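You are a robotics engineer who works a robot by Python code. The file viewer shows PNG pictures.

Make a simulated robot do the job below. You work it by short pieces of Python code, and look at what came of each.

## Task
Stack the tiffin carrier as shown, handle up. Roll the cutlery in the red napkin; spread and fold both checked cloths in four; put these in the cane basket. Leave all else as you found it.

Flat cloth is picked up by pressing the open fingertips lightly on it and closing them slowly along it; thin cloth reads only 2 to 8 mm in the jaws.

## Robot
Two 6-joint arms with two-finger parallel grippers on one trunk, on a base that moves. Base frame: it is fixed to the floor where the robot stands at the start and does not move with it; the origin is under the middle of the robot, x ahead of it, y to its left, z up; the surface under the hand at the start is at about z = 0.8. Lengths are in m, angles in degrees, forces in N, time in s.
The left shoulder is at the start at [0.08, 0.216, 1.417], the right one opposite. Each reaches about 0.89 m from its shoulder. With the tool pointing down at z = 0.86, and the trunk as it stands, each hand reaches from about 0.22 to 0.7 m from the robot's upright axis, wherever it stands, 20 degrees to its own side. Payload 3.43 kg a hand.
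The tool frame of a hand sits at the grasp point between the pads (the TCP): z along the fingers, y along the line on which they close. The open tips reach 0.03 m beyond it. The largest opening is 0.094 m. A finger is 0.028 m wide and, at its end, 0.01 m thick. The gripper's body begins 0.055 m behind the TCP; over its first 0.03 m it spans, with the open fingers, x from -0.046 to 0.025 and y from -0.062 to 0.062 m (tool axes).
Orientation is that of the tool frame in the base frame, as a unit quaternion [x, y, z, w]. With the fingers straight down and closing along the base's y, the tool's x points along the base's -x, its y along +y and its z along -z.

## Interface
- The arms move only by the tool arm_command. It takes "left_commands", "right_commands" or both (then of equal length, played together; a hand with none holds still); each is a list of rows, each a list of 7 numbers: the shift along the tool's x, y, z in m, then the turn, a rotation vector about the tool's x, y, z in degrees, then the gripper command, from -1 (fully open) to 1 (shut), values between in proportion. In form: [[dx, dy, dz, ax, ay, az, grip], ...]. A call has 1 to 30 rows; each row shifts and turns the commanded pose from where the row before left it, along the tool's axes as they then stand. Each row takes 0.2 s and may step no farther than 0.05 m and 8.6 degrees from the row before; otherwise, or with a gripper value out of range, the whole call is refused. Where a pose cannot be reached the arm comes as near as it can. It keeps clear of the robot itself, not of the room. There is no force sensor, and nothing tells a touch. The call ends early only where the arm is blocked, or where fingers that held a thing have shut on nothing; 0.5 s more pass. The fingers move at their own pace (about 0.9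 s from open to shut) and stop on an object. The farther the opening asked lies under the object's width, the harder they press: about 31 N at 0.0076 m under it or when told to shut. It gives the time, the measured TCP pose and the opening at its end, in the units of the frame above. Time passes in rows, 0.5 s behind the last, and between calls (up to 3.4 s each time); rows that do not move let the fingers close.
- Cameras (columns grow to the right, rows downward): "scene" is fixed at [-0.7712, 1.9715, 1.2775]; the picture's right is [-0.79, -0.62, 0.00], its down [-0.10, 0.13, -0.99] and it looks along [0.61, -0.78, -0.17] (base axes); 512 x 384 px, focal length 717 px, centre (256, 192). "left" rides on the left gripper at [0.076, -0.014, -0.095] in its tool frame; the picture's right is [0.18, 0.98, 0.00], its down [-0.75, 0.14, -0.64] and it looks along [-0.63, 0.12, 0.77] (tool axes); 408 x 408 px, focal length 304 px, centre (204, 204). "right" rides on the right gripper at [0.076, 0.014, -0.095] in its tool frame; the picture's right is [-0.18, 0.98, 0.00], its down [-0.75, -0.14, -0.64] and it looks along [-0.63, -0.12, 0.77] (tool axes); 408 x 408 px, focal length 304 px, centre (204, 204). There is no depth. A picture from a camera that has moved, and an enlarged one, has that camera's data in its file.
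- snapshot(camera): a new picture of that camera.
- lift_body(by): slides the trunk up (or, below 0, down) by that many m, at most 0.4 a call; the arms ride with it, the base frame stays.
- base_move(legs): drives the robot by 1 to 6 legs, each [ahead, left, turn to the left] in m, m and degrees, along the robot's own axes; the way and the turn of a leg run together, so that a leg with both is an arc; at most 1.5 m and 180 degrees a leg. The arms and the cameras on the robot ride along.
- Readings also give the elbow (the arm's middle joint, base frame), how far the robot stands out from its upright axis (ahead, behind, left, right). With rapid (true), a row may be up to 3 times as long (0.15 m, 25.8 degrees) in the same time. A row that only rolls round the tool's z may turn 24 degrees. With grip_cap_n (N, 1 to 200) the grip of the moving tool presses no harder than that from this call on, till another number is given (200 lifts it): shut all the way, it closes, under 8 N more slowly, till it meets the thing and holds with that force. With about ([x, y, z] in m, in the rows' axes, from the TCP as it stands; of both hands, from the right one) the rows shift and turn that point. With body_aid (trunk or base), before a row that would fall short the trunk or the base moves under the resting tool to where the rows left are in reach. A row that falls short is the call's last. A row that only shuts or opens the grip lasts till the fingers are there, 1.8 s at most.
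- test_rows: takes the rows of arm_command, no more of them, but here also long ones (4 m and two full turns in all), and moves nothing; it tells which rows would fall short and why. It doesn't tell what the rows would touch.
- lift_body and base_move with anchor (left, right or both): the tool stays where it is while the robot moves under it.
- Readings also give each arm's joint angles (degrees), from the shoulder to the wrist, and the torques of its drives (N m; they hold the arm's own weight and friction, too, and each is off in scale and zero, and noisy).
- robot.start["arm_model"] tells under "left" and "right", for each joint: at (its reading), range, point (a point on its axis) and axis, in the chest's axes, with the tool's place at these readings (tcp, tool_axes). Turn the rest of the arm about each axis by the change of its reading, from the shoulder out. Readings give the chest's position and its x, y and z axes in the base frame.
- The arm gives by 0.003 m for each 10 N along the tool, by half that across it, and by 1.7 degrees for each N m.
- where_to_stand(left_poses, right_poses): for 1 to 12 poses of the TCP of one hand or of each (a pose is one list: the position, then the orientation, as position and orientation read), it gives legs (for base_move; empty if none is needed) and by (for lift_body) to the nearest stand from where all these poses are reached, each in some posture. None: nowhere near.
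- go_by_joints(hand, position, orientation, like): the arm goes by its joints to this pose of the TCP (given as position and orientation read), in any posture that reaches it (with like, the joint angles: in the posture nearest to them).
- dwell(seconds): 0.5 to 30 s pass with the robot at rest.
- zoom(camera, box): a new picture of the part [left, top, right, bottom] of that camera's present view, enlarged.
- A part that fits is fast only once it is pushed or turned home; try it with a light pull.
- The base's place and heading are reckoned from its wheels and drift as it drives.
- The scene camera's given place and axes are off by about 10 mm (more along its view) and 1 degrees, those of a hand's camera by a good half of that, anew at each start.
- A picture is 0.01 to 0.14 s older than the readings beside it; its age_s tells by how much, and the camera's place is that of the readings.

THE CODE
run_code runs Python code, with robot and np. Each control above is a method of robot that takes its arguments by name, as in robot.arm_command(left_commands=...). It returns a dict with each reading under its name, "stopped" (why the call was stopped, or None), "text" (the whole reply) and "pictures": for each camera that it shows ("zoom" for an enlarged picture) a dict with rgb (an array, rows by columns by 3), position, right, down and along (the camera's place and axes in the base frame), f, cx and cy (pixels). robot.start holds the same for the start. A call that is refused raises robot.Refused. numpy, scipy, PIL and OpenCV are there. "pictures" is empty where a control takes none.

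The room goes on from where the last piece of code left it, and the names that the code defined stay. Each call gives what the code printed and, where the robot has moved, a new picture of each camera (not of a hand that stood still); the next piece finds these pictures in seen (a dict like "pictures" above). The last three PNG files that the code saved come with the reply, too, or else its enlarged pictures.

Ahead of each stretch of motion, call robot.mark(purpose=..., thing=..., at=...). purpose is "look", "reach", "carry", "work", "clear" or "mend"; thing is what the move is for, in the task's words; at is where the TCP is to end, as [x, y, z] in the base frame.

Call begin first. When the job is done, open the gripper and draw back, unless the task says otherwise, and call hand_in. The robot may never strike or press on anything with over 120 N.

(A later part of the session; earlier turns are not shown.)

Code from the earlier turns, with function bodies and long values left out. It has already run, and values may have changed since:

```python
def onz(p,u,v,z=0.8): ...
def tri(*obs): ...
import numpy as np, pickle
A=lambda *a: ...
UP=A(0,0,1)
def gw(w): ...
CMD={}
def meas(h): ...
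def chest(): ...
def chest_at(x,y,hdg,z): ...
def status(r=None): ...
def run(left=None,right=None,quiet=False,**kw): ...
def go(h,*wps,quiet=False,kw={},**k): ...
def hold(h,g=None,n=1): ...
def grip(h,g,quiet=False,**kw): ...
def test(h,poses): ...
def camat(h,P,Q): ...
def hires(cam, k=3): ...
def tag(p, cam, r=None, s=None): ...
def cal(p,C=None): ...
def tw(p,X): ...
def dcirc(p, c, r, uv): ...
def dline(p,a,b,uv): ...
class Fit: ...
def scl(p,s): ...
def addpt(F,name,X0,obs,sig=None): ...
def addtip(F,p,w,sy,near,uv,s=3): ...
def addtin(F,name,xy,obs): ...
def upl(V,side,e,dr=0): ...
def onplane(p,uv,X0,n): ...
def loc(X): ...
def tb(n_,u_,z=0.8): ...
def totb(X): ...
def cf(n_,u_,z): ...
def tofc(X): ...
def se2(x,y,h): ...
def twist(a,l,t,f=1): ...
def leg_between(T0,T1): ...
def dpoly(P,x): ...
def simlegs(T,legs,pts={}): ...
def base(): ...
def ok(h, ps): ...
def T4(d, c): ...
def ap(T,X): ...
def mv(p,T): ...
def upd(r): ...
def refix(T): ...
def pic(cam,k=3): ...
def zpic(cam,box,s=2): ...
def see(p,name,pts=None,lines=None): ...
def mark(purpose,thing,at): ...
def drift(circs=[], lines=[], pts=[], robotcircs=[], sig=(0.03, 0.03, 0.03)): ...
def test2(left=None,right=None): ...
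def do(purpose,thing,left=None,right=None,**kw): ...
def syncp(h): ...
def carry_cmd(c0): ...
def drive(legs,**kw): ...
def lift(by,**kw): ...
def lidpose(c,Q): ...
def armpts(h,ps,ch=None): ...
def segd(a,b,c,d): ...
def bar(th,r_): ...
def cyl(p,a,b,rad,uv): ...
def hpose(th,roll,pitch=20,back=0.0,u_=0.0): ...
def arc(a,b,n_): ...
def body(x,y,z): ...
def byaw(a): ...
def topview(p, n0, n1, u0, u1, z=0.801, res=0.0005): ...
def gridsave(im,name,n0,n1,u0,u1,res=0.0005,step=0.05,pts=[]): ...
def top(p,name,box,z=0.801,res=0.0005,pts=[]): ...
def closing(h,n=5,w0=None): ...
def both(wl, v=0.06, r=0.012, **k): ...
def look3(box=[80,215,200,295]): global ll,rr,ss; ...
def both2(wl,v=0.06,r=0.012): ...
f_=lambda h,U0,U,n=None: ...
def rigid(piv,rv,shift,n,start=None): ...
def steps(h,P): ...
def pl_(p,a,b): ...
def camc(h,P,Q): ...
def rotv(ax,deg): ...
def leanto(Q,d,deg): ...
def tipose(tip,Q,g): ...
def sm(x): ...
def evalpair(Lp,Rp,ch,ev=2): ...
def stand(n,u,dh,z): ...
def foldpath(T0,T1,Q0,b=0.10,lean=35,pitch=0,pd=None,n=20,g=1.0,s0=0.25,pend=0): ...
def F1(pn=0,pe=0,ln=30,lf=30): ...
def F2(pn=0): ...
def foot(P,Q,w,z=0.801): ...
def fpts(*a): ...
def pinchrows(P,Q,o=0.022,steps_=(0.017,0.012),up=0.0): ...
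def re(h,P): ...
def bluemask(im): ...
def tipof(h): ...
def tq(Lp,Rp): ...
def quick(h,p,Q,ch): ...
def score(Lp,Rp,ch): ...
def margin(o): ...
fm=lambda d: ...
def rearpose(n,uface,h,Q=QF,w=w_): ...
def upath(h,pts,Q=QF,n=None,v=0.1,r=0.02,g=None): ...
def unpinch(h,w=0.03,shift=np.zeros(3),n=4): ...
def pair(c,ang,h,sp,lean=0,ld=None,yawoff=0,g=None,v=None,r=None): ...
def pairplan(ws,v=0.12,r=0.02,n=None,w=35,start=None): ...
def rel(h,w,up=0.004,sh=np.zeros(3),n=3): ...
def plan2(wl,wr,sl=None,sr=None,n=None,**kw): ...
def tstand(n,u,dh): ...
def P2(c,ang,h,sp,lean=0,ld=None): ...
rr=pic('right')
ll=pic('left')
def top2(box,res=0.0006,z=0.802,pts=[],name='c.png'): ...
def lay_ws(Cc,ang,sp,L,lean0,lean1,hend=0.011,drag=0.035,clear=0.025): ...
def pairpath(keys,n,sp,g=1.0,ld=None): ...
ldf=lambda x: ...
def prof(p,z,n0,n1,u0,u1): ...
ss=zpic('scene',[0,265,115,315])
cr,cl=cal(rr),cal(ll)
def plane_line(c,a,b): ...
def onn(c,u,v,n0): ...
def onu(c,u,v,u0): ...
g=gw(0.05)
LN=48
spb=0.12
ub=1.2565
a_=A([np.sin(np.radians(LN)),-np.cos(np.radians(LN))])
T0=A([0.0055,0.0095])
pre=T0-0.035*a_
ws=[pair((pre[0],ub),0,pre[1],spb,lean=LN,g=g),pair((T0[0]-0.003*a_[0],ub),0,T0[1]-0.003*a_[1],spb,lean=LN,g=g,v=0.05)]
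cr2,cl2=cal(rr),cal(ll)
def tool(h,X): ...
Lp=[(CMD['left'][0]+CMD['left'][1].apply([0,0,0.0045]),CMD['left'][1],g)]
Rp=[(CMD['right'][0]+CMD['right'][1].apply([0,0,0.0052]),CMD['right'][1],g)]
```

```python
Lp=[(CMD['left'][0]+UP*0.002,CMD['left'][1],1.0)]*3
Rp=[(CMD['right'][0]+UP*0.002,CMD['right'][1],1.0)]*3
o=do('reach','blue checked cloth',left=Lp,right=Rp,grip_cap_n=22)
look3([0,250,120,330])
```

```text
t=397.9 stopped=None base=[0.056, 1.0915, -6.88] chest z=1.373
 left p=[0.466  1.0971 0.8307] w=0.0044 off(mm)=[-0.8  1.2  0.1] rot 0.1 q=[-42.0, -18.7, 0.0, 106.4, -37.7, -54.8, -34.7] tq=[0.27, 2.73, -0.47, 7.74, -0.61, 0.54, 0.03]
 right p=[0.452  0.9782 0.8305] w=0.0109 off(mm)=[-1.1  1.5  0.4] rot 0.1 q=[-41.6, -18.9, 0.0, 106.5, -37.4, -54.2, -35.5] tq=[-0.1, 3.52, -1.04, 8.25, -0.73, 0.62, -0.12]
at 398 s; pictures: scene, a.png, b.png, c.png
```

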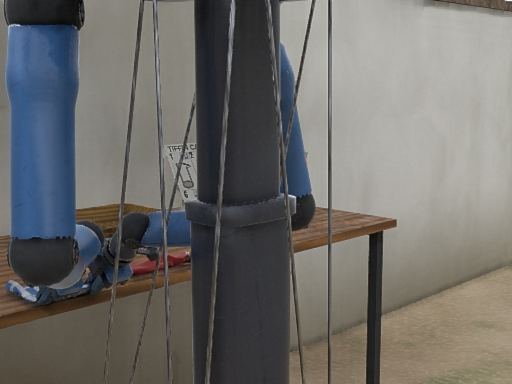

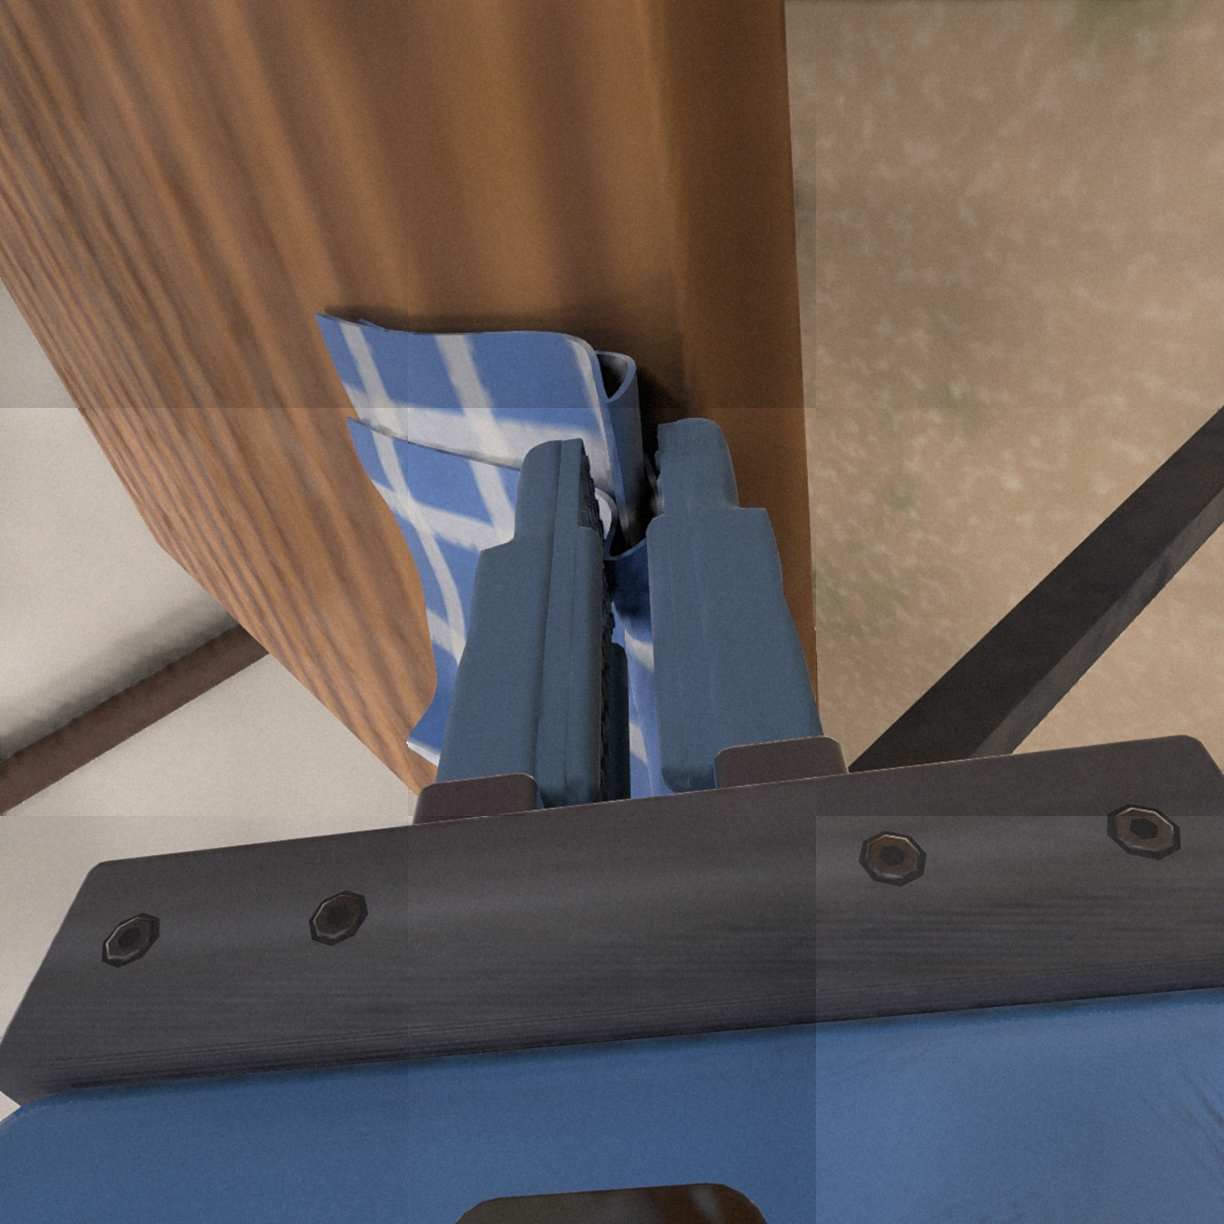

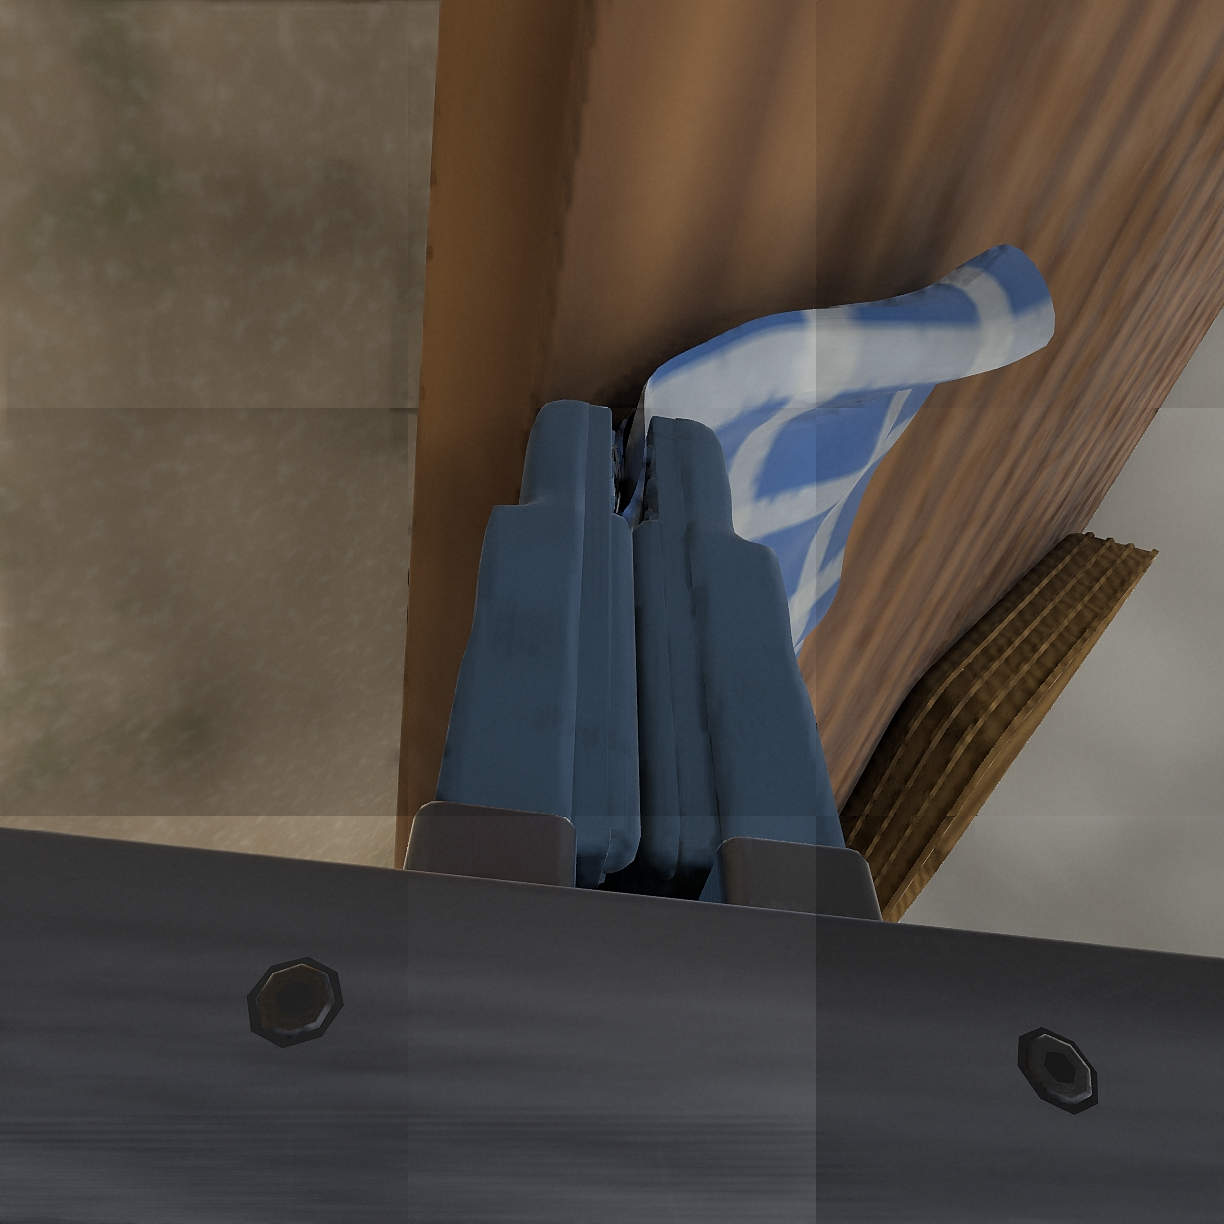

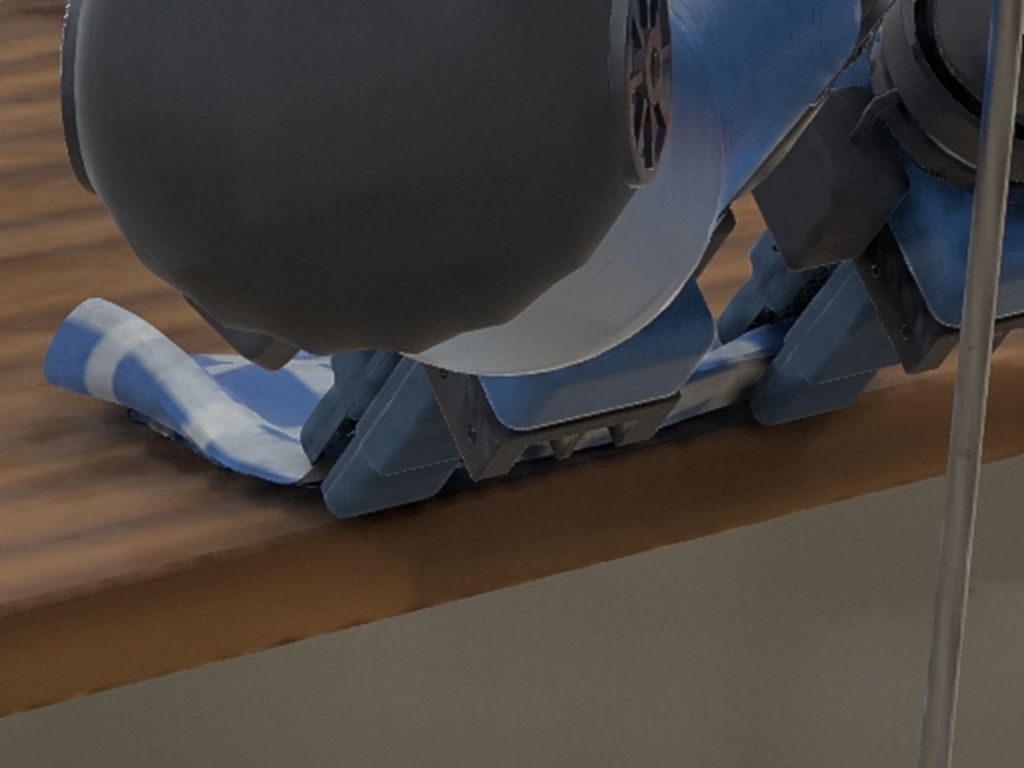

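```python
z1=zpic('right',[170,100,250,200]); see(z1,'a.png')
z2=zpic('left',[180,110,250,190]); see(z2,'b.png')
print(z1['rgb'].shape)
```

```text
(816, 816, 3)
at 398 s; pictures: a.png, b.png
```

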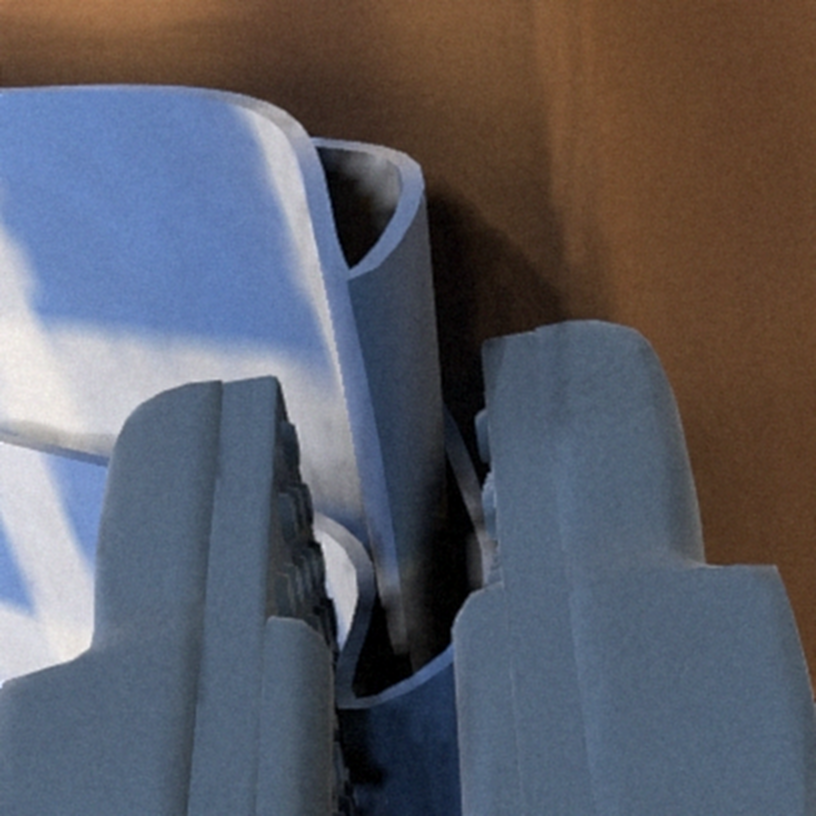

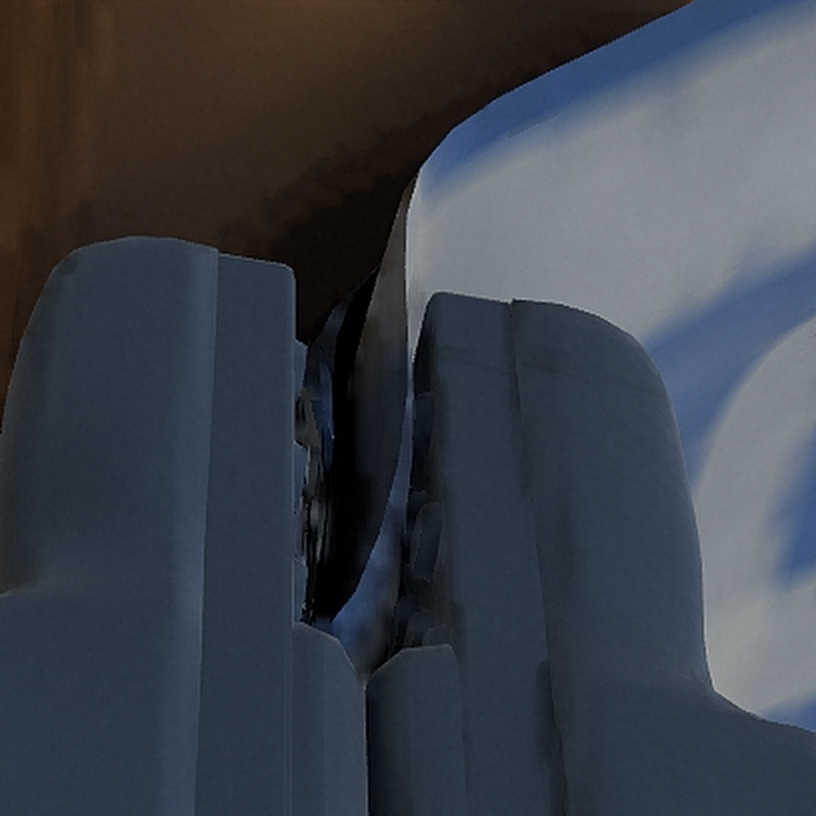

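```python
c0=(totb(tipof('left'))+totb(tipof('right')))/2; spb=np.linalg.norm(CMD['left'][0]-CMD['right'][0]); print(c0,spb)
rrH,llH=rr,ll
keysG=[(0,c0[0],c0[1],0,c0[2]-0.8,48),(0.3,c0[0]+0.002,c0[1],0,c0[2]-0.8+0.008,48),(1,0.03,c0[1],0,0.07,44)]
Lp,Rp=pairpath(keysG,6,spb)
print(tq(Lp,Rp))
o=do('carry','blue checked cloth',left=Lp,right=Rp,grip_cap_n=200)
look3([0,220,120,330])
```

```text
[0.0069 1.2565 0.8103] 0.1200020416492987
(True, '')
t=400.2 stopped=None base=[0.056, 1.0915, -6.88] chest z=1.373
 left p=[0.4905 1.0948 0.892 ] w=0.0041 off(mm)=[-0.9  1.8  0.4] rot 0.3 q=[-36.8, -15.1, 0.0, 116.4, -27.2, -65.9, -49.9] tq=[0.41, 3.77, -0.19, 7.85, -0.57, 0.62, 0.08]
 right p=[0.4767 0.975  0.8917] w=0.0088 off(mm)=[-0.5  1.2  0.1] rot 0.3 q=[-36.6, -15.1, 0.0, 116.3, -27.1, -65.9, -50.3] tq=[0.18, 5.37, -1.22, 7.52, -0.66, 0.58, -0.02]
at 400 s; pictures: scene, right, left, a.png, b.png, c.png
```

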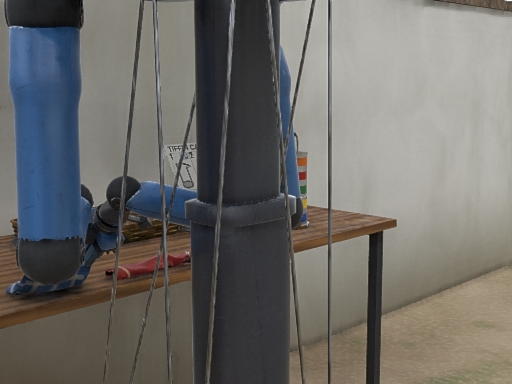

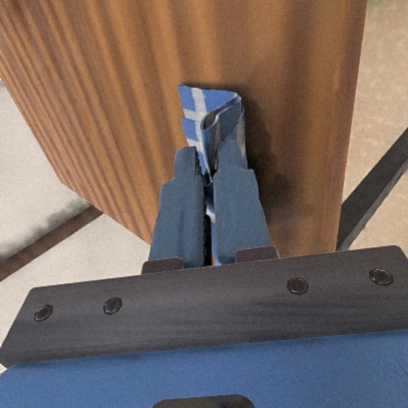

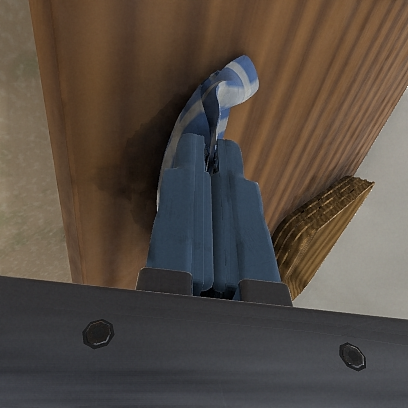

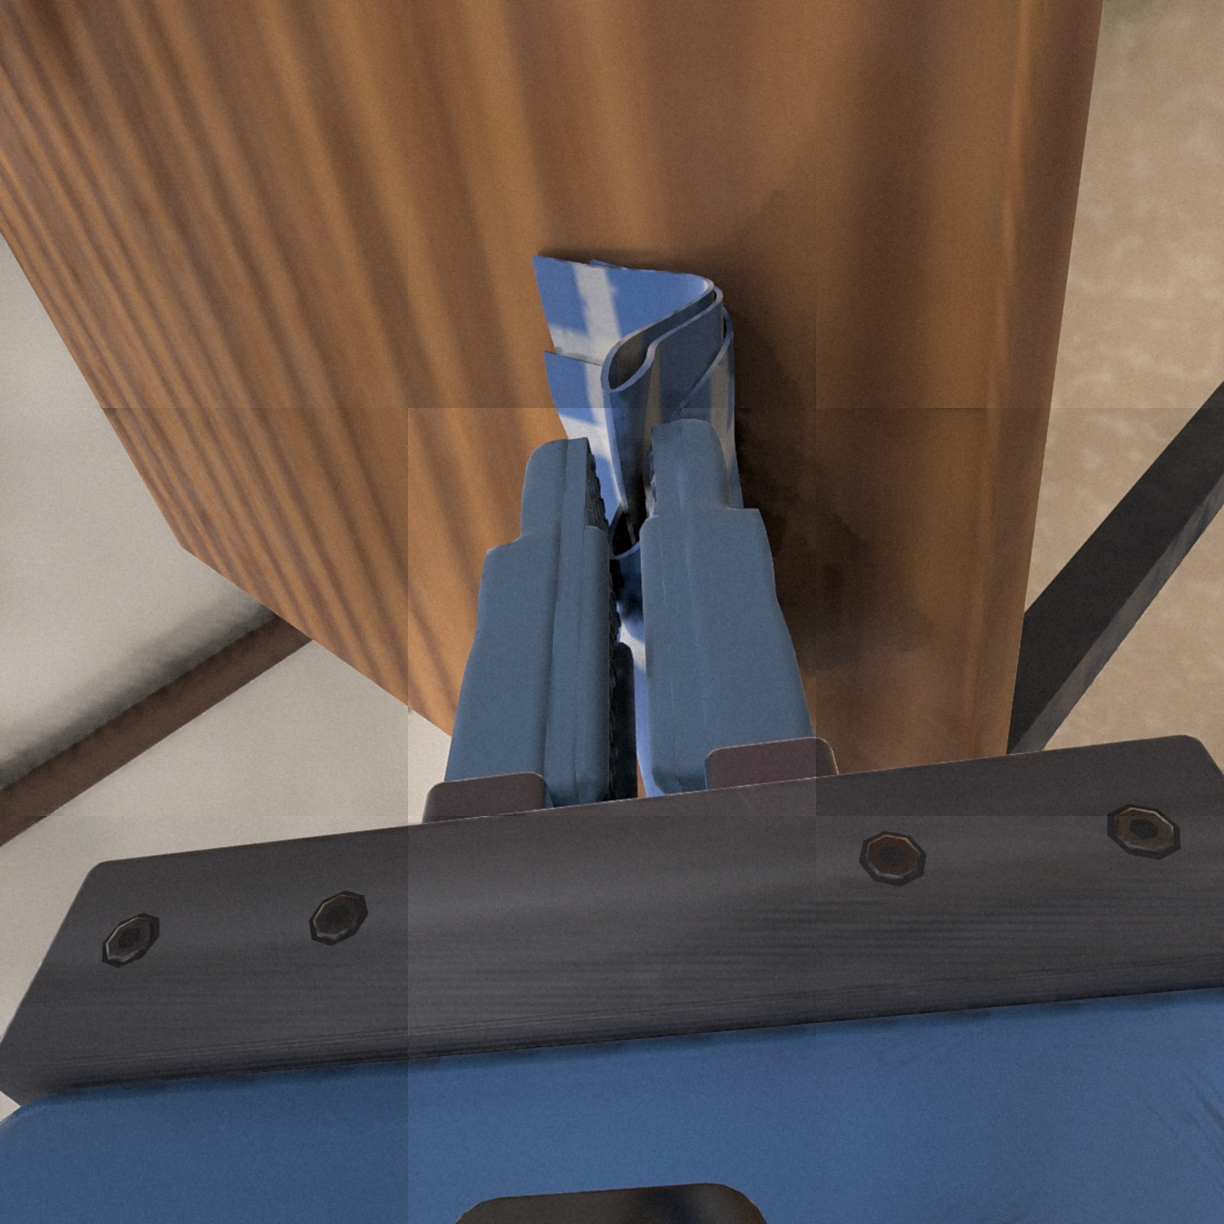

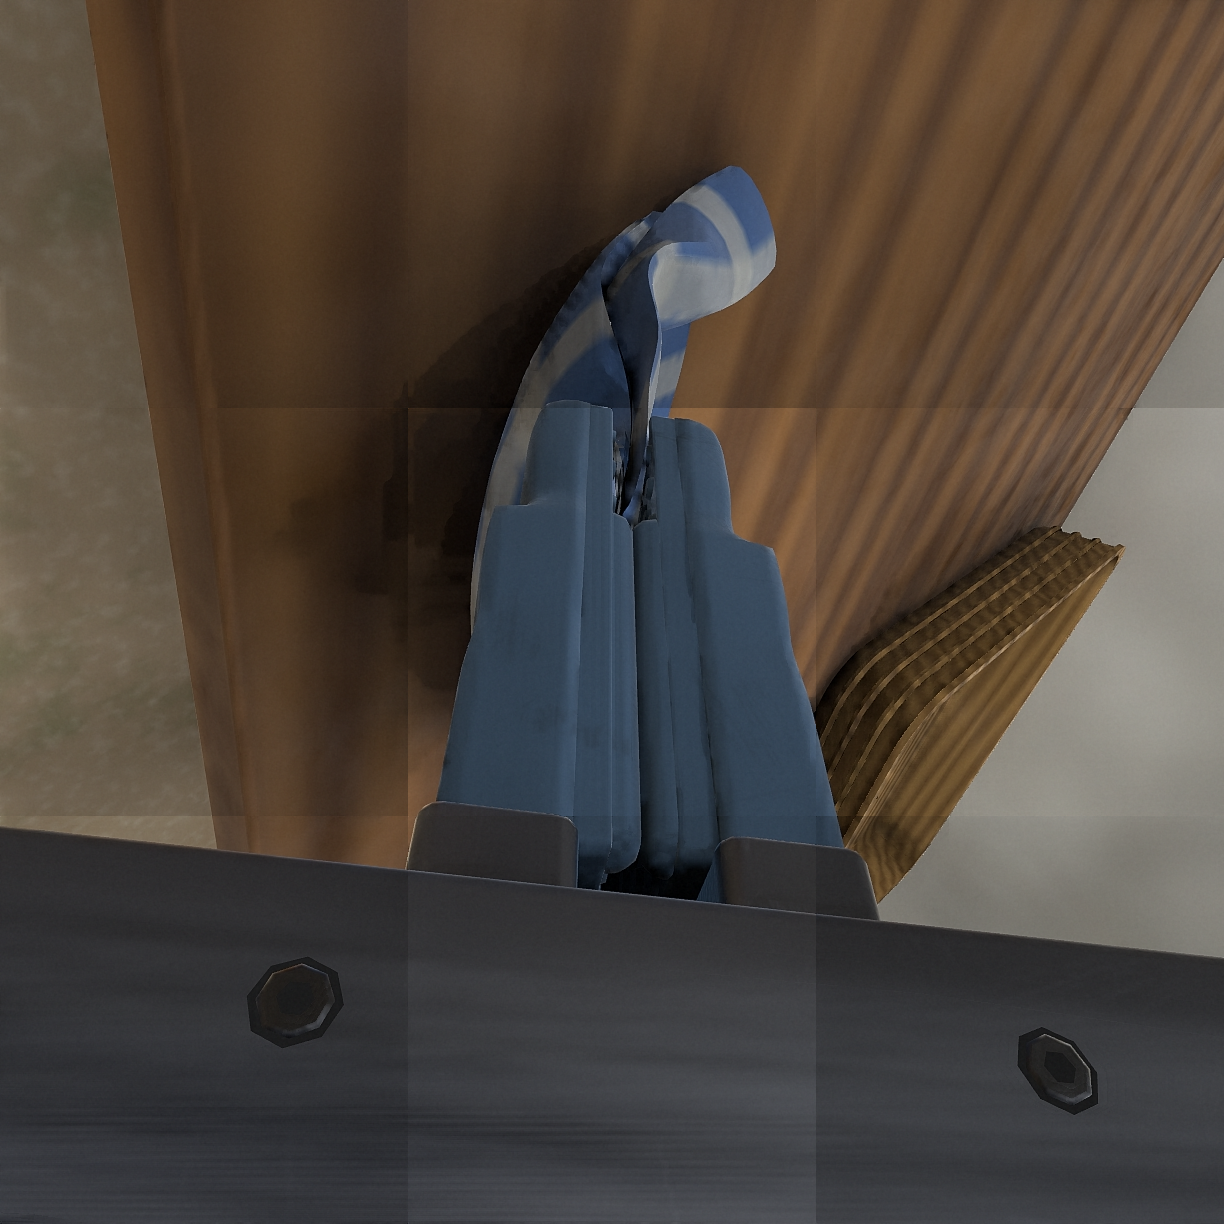

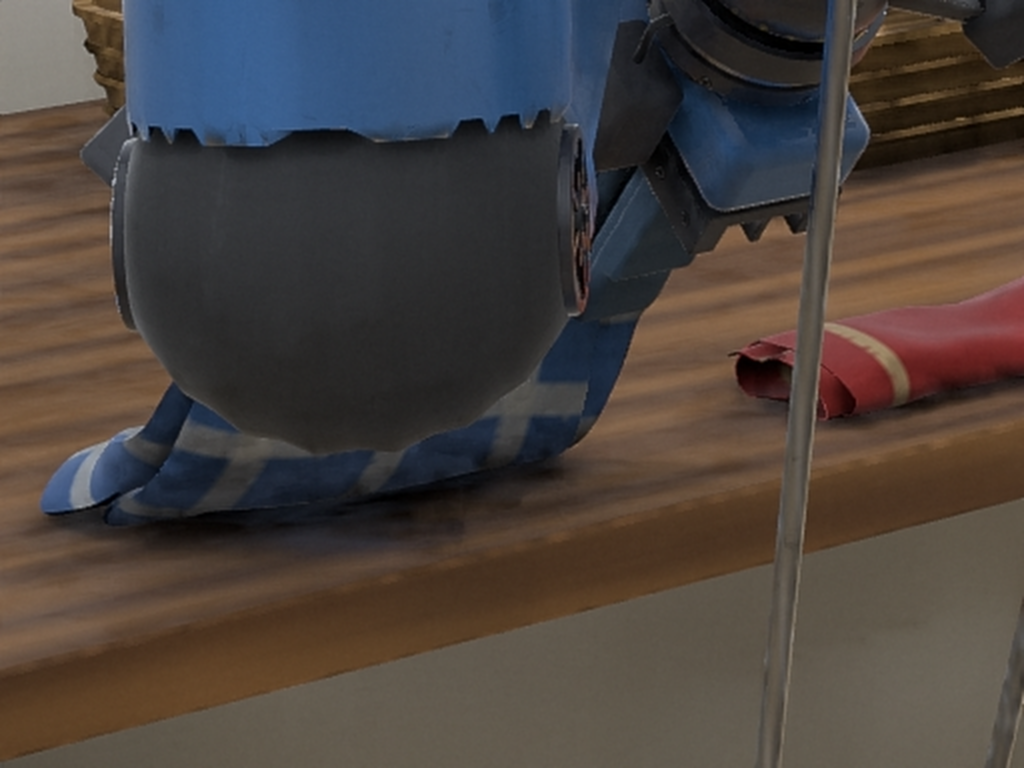

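```python
keysH=[(0,0.03,1.2565,0,0.07,44),(0.3,0.07,1.2565,0,0.125,38),(0.62,0.125,1.245,0,0.19,31),(1,0.20,1.215,0,0.225,25)]
Lp,Rp=pairpath(keysH,12,spb)
print(evalpair(Lp,Rp,chest(),ev=1),tq(Lp,Rp),steps('left',Lp))
if tq(Lp,Rp)[0]:
    o=do('carry','blue checked cloth',left=Lp,right=Rp,grip_cap_n=200)
    look3([0,150,160,310])
```

```text
({'left': (0.0, 4), 'right': (0.0, 4)}, 'arm gap 0.120 hand gap 0.120', 'q6min', [-104, -105], 'q4max', [120, 120], 'q4min', [98, 104]) (True, '') (np.float64(0.02479461942486425), np.float64(1.9101590372104937))
t=403.2 stopped=None base=[0.056, 1.0914, -6.88] chest z=1.373
 left p=[0.6622 1.0323 1.0531] w=0.0041 off(mm)=[-1.2  1.6  0.9] rot 0.3 q=[-24.0, 29.5, 0.0, 97.9, -10.4, -104.4, -70.2] tq=[1.22, 16.5, -0.17, 6.62, -0.29, 0.62, -0.01]
 right p=[0.6485 0.9127 1.0527] w=0.0088 off(mm)=[-0.7  1.2  0.5] rot 0.2 q=[-14.4, 25.8, 0.0, 104.2, -6.4, -105.6, -78.8] tq=[0.41, 16.75, -0.71, 6.57, -0.54, 0.69, -0.09]
at 404 s; pictures: scene, right, left, a.png, b.png, c.png
```

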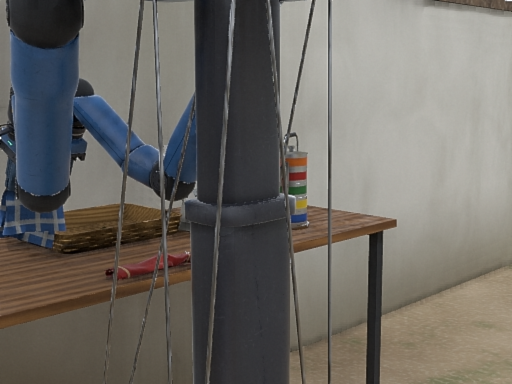

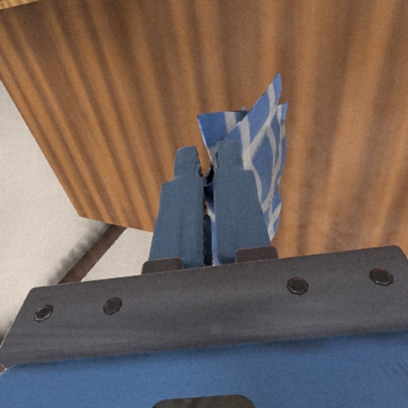

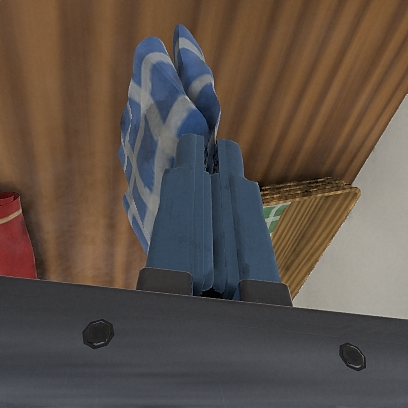

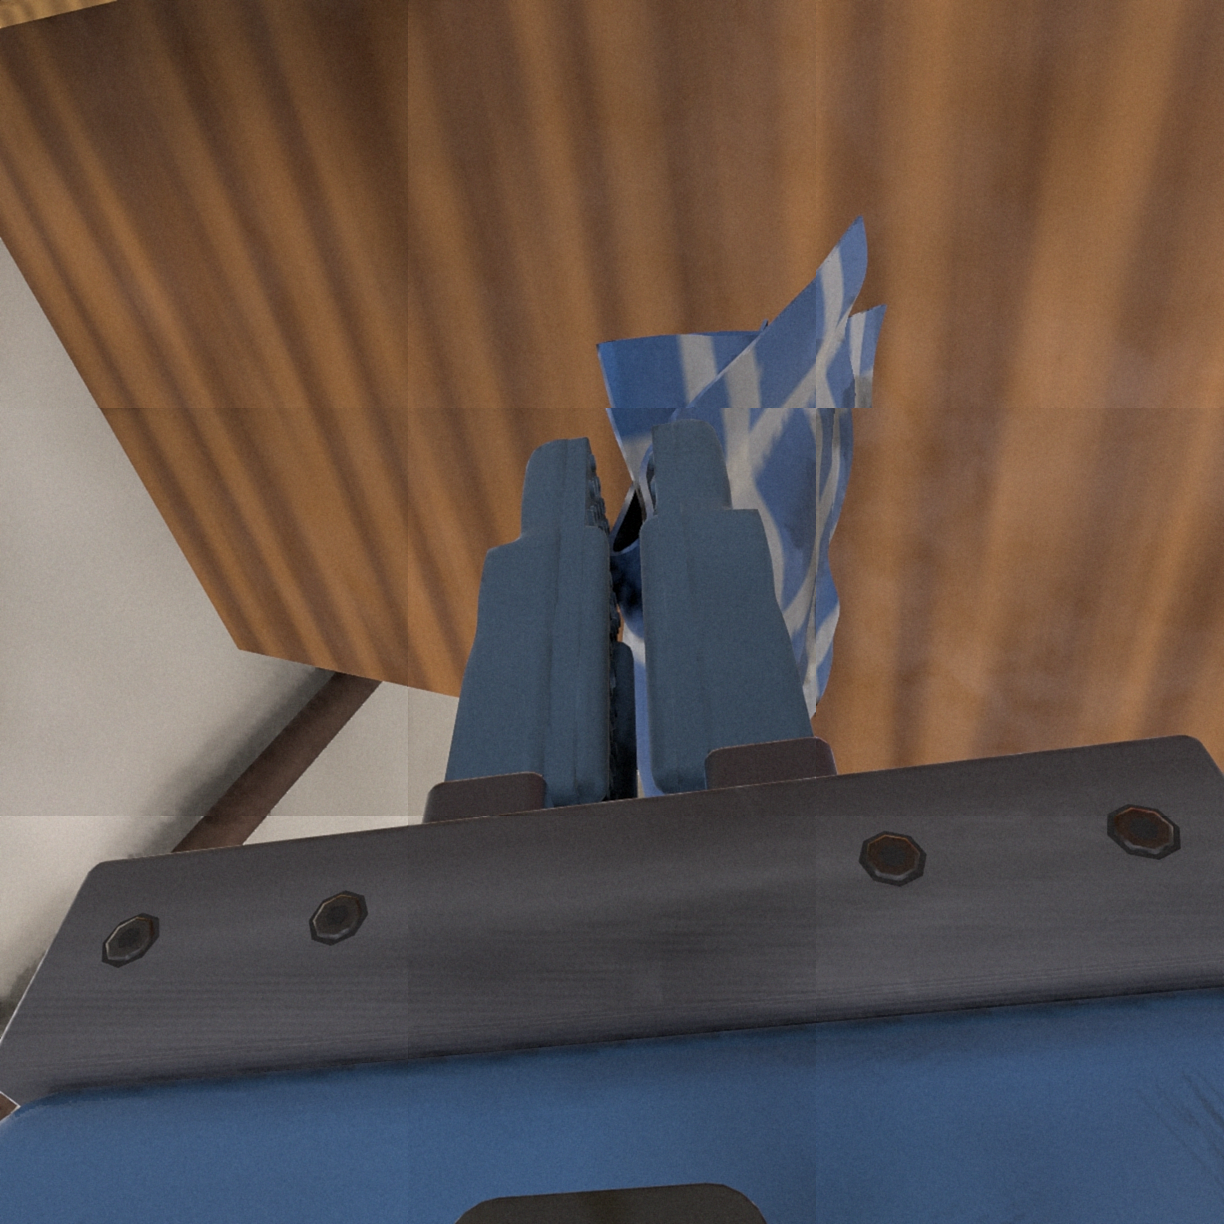

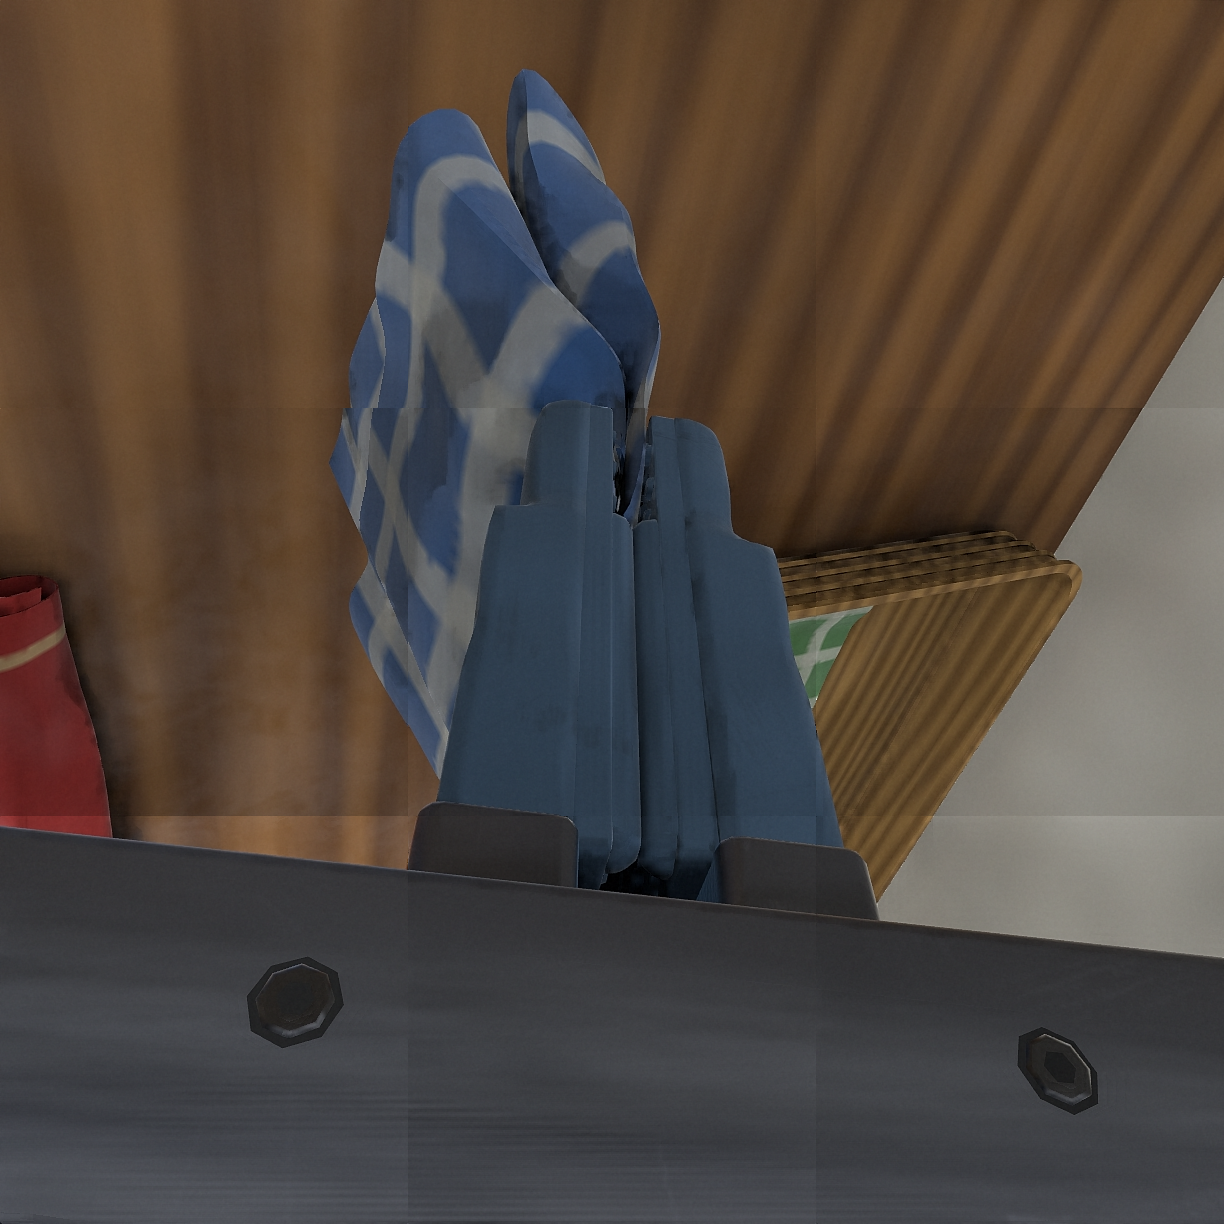

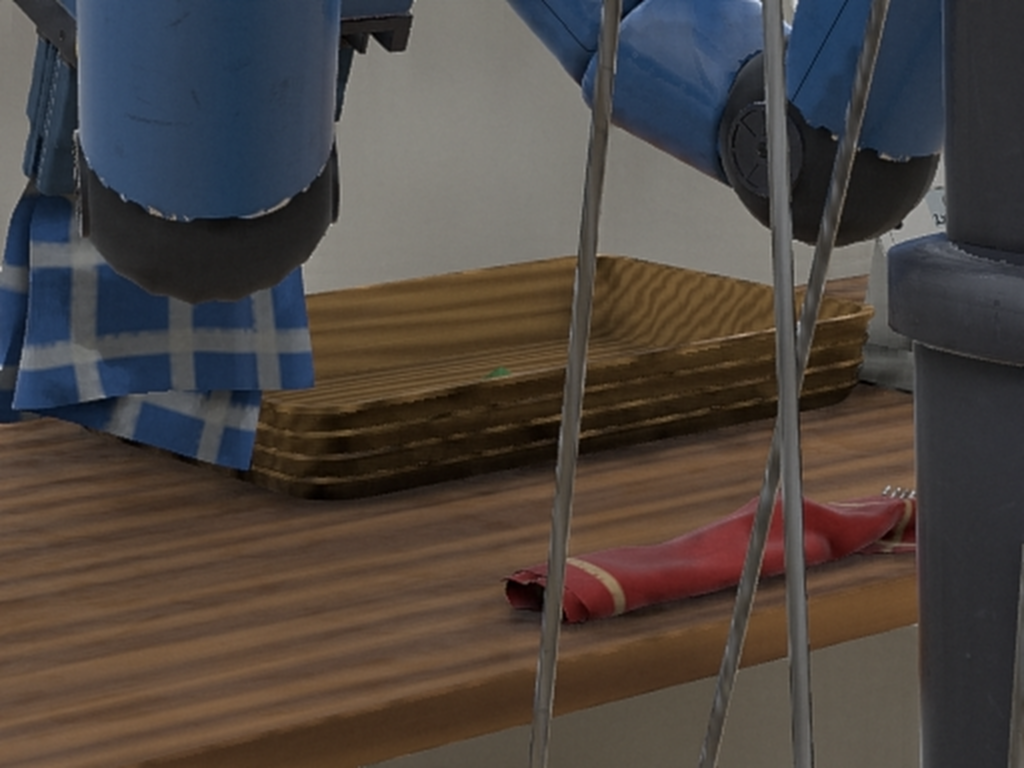

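```python
cr,cl,cs=cal(rr),cal(ll),cal(ss)
for nm,a,b in (('outer near corner',(cr,862,215),(cs,313,388)),('inner low corner',(cr,885,305),(cs,249,470)),('inner low corner L',(cl,331,462),(cs,249,470)),('inner low corner RL',(cl,331,462),(cr,885,305)),('outer RL',(cl,350,600),(cr,862,215)),('left bottom near',(cl,445,108),(cs,13,410))):
    X,e=tri(a,b); print(nm,totb(X),np.round(e,4))
z1=zpic('right',[170,50,320,200]); see(z1,'a.png')
z3=zpic('scene',[0,165,90,260]); see(z3,'c.png')
for u0 in (1.13,1.14,1.15,1.16): print(u0,onu(cr,598,345,u0),onu(cr,767,323,u0))
```

```text
outer near corner [0.19   1.1509 0.9059] [0.003 0.003]
inner low corner [0.1914 1.1886 0.8693] [0.0026 0.0026]
inner low corner L [0.1886 1.1908 0.8722] [0.0019 0.0019]
inner low corner RL [0.1894 1.1864 0.8687] [0.0006 0.0006]
outer RL [0.1897 1.1512 0.8961] [0.0007 0.0007]
left bottom near [0.204  1.3045 0.9178] [0.002 0.002]
1.13 [0.2031 1.13   1.022 ] [0.178  1.13   1.0133]
1.14 [0.2155 1.14   1.0004] [0.1859 1.14   0.9901]
1.15 [0.2279 1.15   0.9787] [0.1938 1.15   0.9669]
1.16 [0.2403 1.16   0.9571] [0.2018 1.16   0.9437]
at 404 s; pictures: a.png, c.png
```

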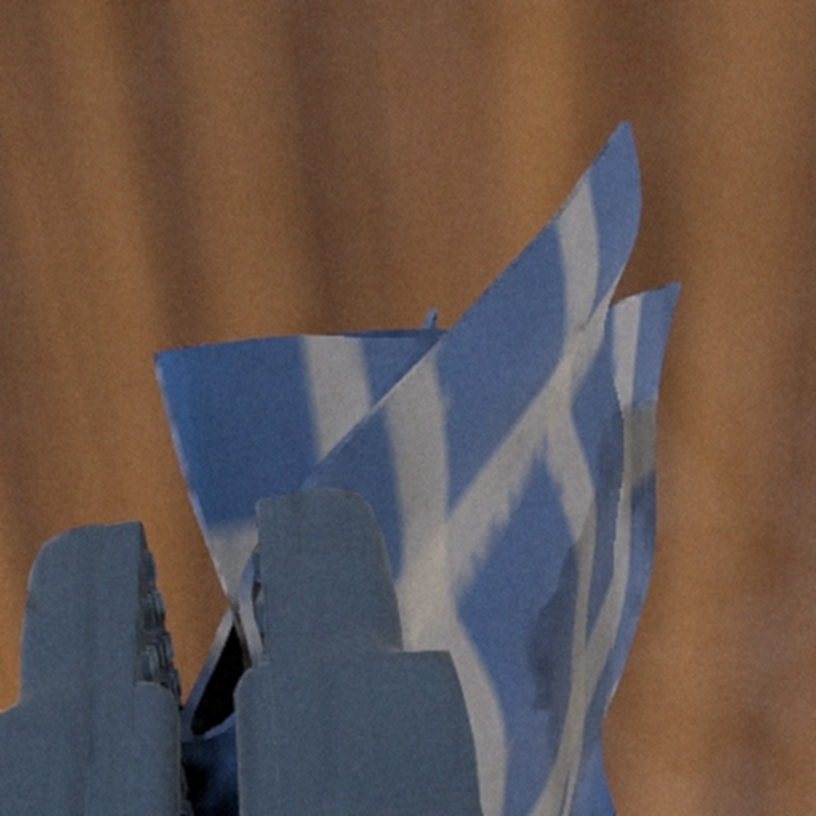

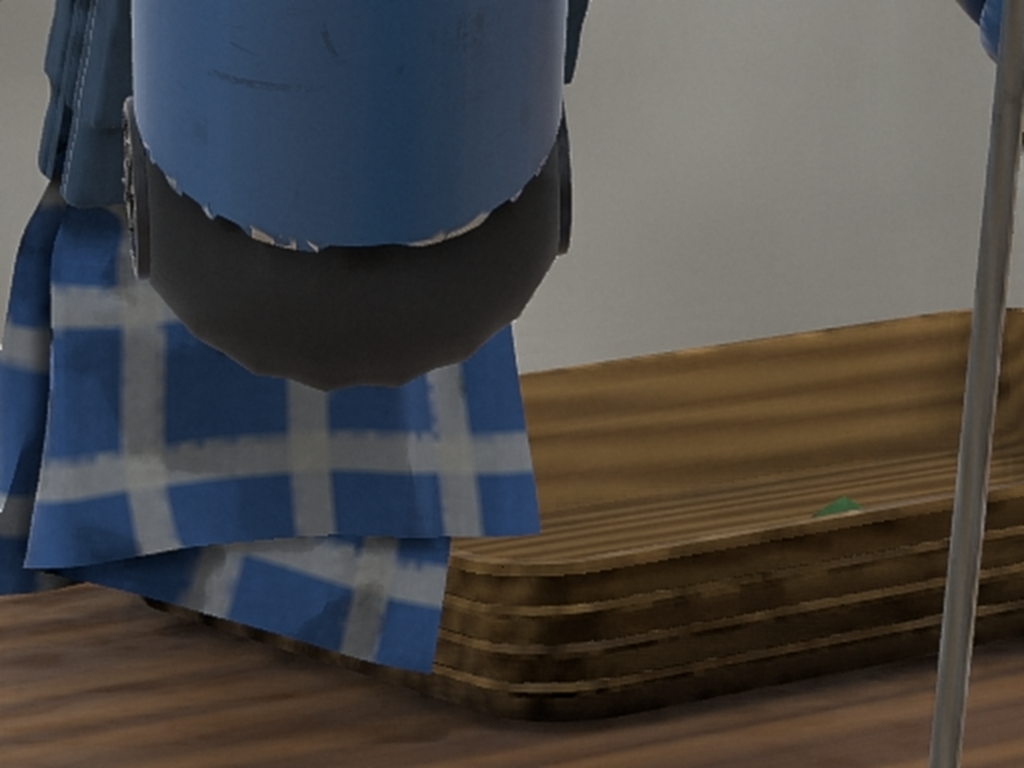

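```python
keysI=[(0,0.20,1.215,0,0.225,25),(0.16,0.195,1.232,0,0.18,27),(0.3,0.165,1.246,0,0.148,30),(0.48,0.11,1.255,0,0.118,35),(0.62,0.065,1.2565,0,0.093,40),(0.88,-0.005,1.2565,0,0.028,50),(1,-0.028,1.2565,0,0.010,54)]
Lp,Rp=pairpath(keysI,20,spb)
print(evalpair(Lp,Rp,chest(),ev=1),fm(score(Lp,Rp,chest())),tq(Lp,Rp),steps('left',Lp))
if tq(Lp,Rp)[0]:
    o=do('mend','blue checked cloth',left=Lp[:12],right=Rp[:12],grip_cap_n=200)
    look3([0,200,130,330])
```

```text
({'left': (0.0, 13), 'right': (0.0, 14)}, 'arm gap 0.120 hand gap 0.120', 'q6min', [-101, -103], 'q4max', [116, 116], 'q4min', [97, 102]) {'q1L': 51.79, 'q1R': 50.662, 'D': 0.505, 'q6': 96.081, 'gap': 0.12} (True, '') (np.float64(0.02076104251806039), np.float64(1.9794685683168516))
t=408.1 stopped=None base=[0.056, 1.0915, -6.88] chest z=1.373
 left p=[0.5334 1.0893 0.9205] w=0.0041 off(mm)=[-0.7  1.4  0.3] rot 0.2 q=[-30.7, -6.6, 0.0, 115.9, -19.9, -75.2, -59.9] tq=[0.58, 6.68, -0.19, 7.72, -0.48, 0.66, 0.03]
 right p=[0.5187 0.9702 0.9203] w=0.0088 off(mm)=[-1.1  1.5  0.1] rot 0.2 q=[-30.4, -6.7, 0.0, 116.1, -19.2, -75.1, -60.8] tq=[-0.21, 7.77, -0.99, 7.4, -0.49, 0.65, 0.02]
at 408 s; pictures: scene, right, left, a.png, b.png, c.png
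```

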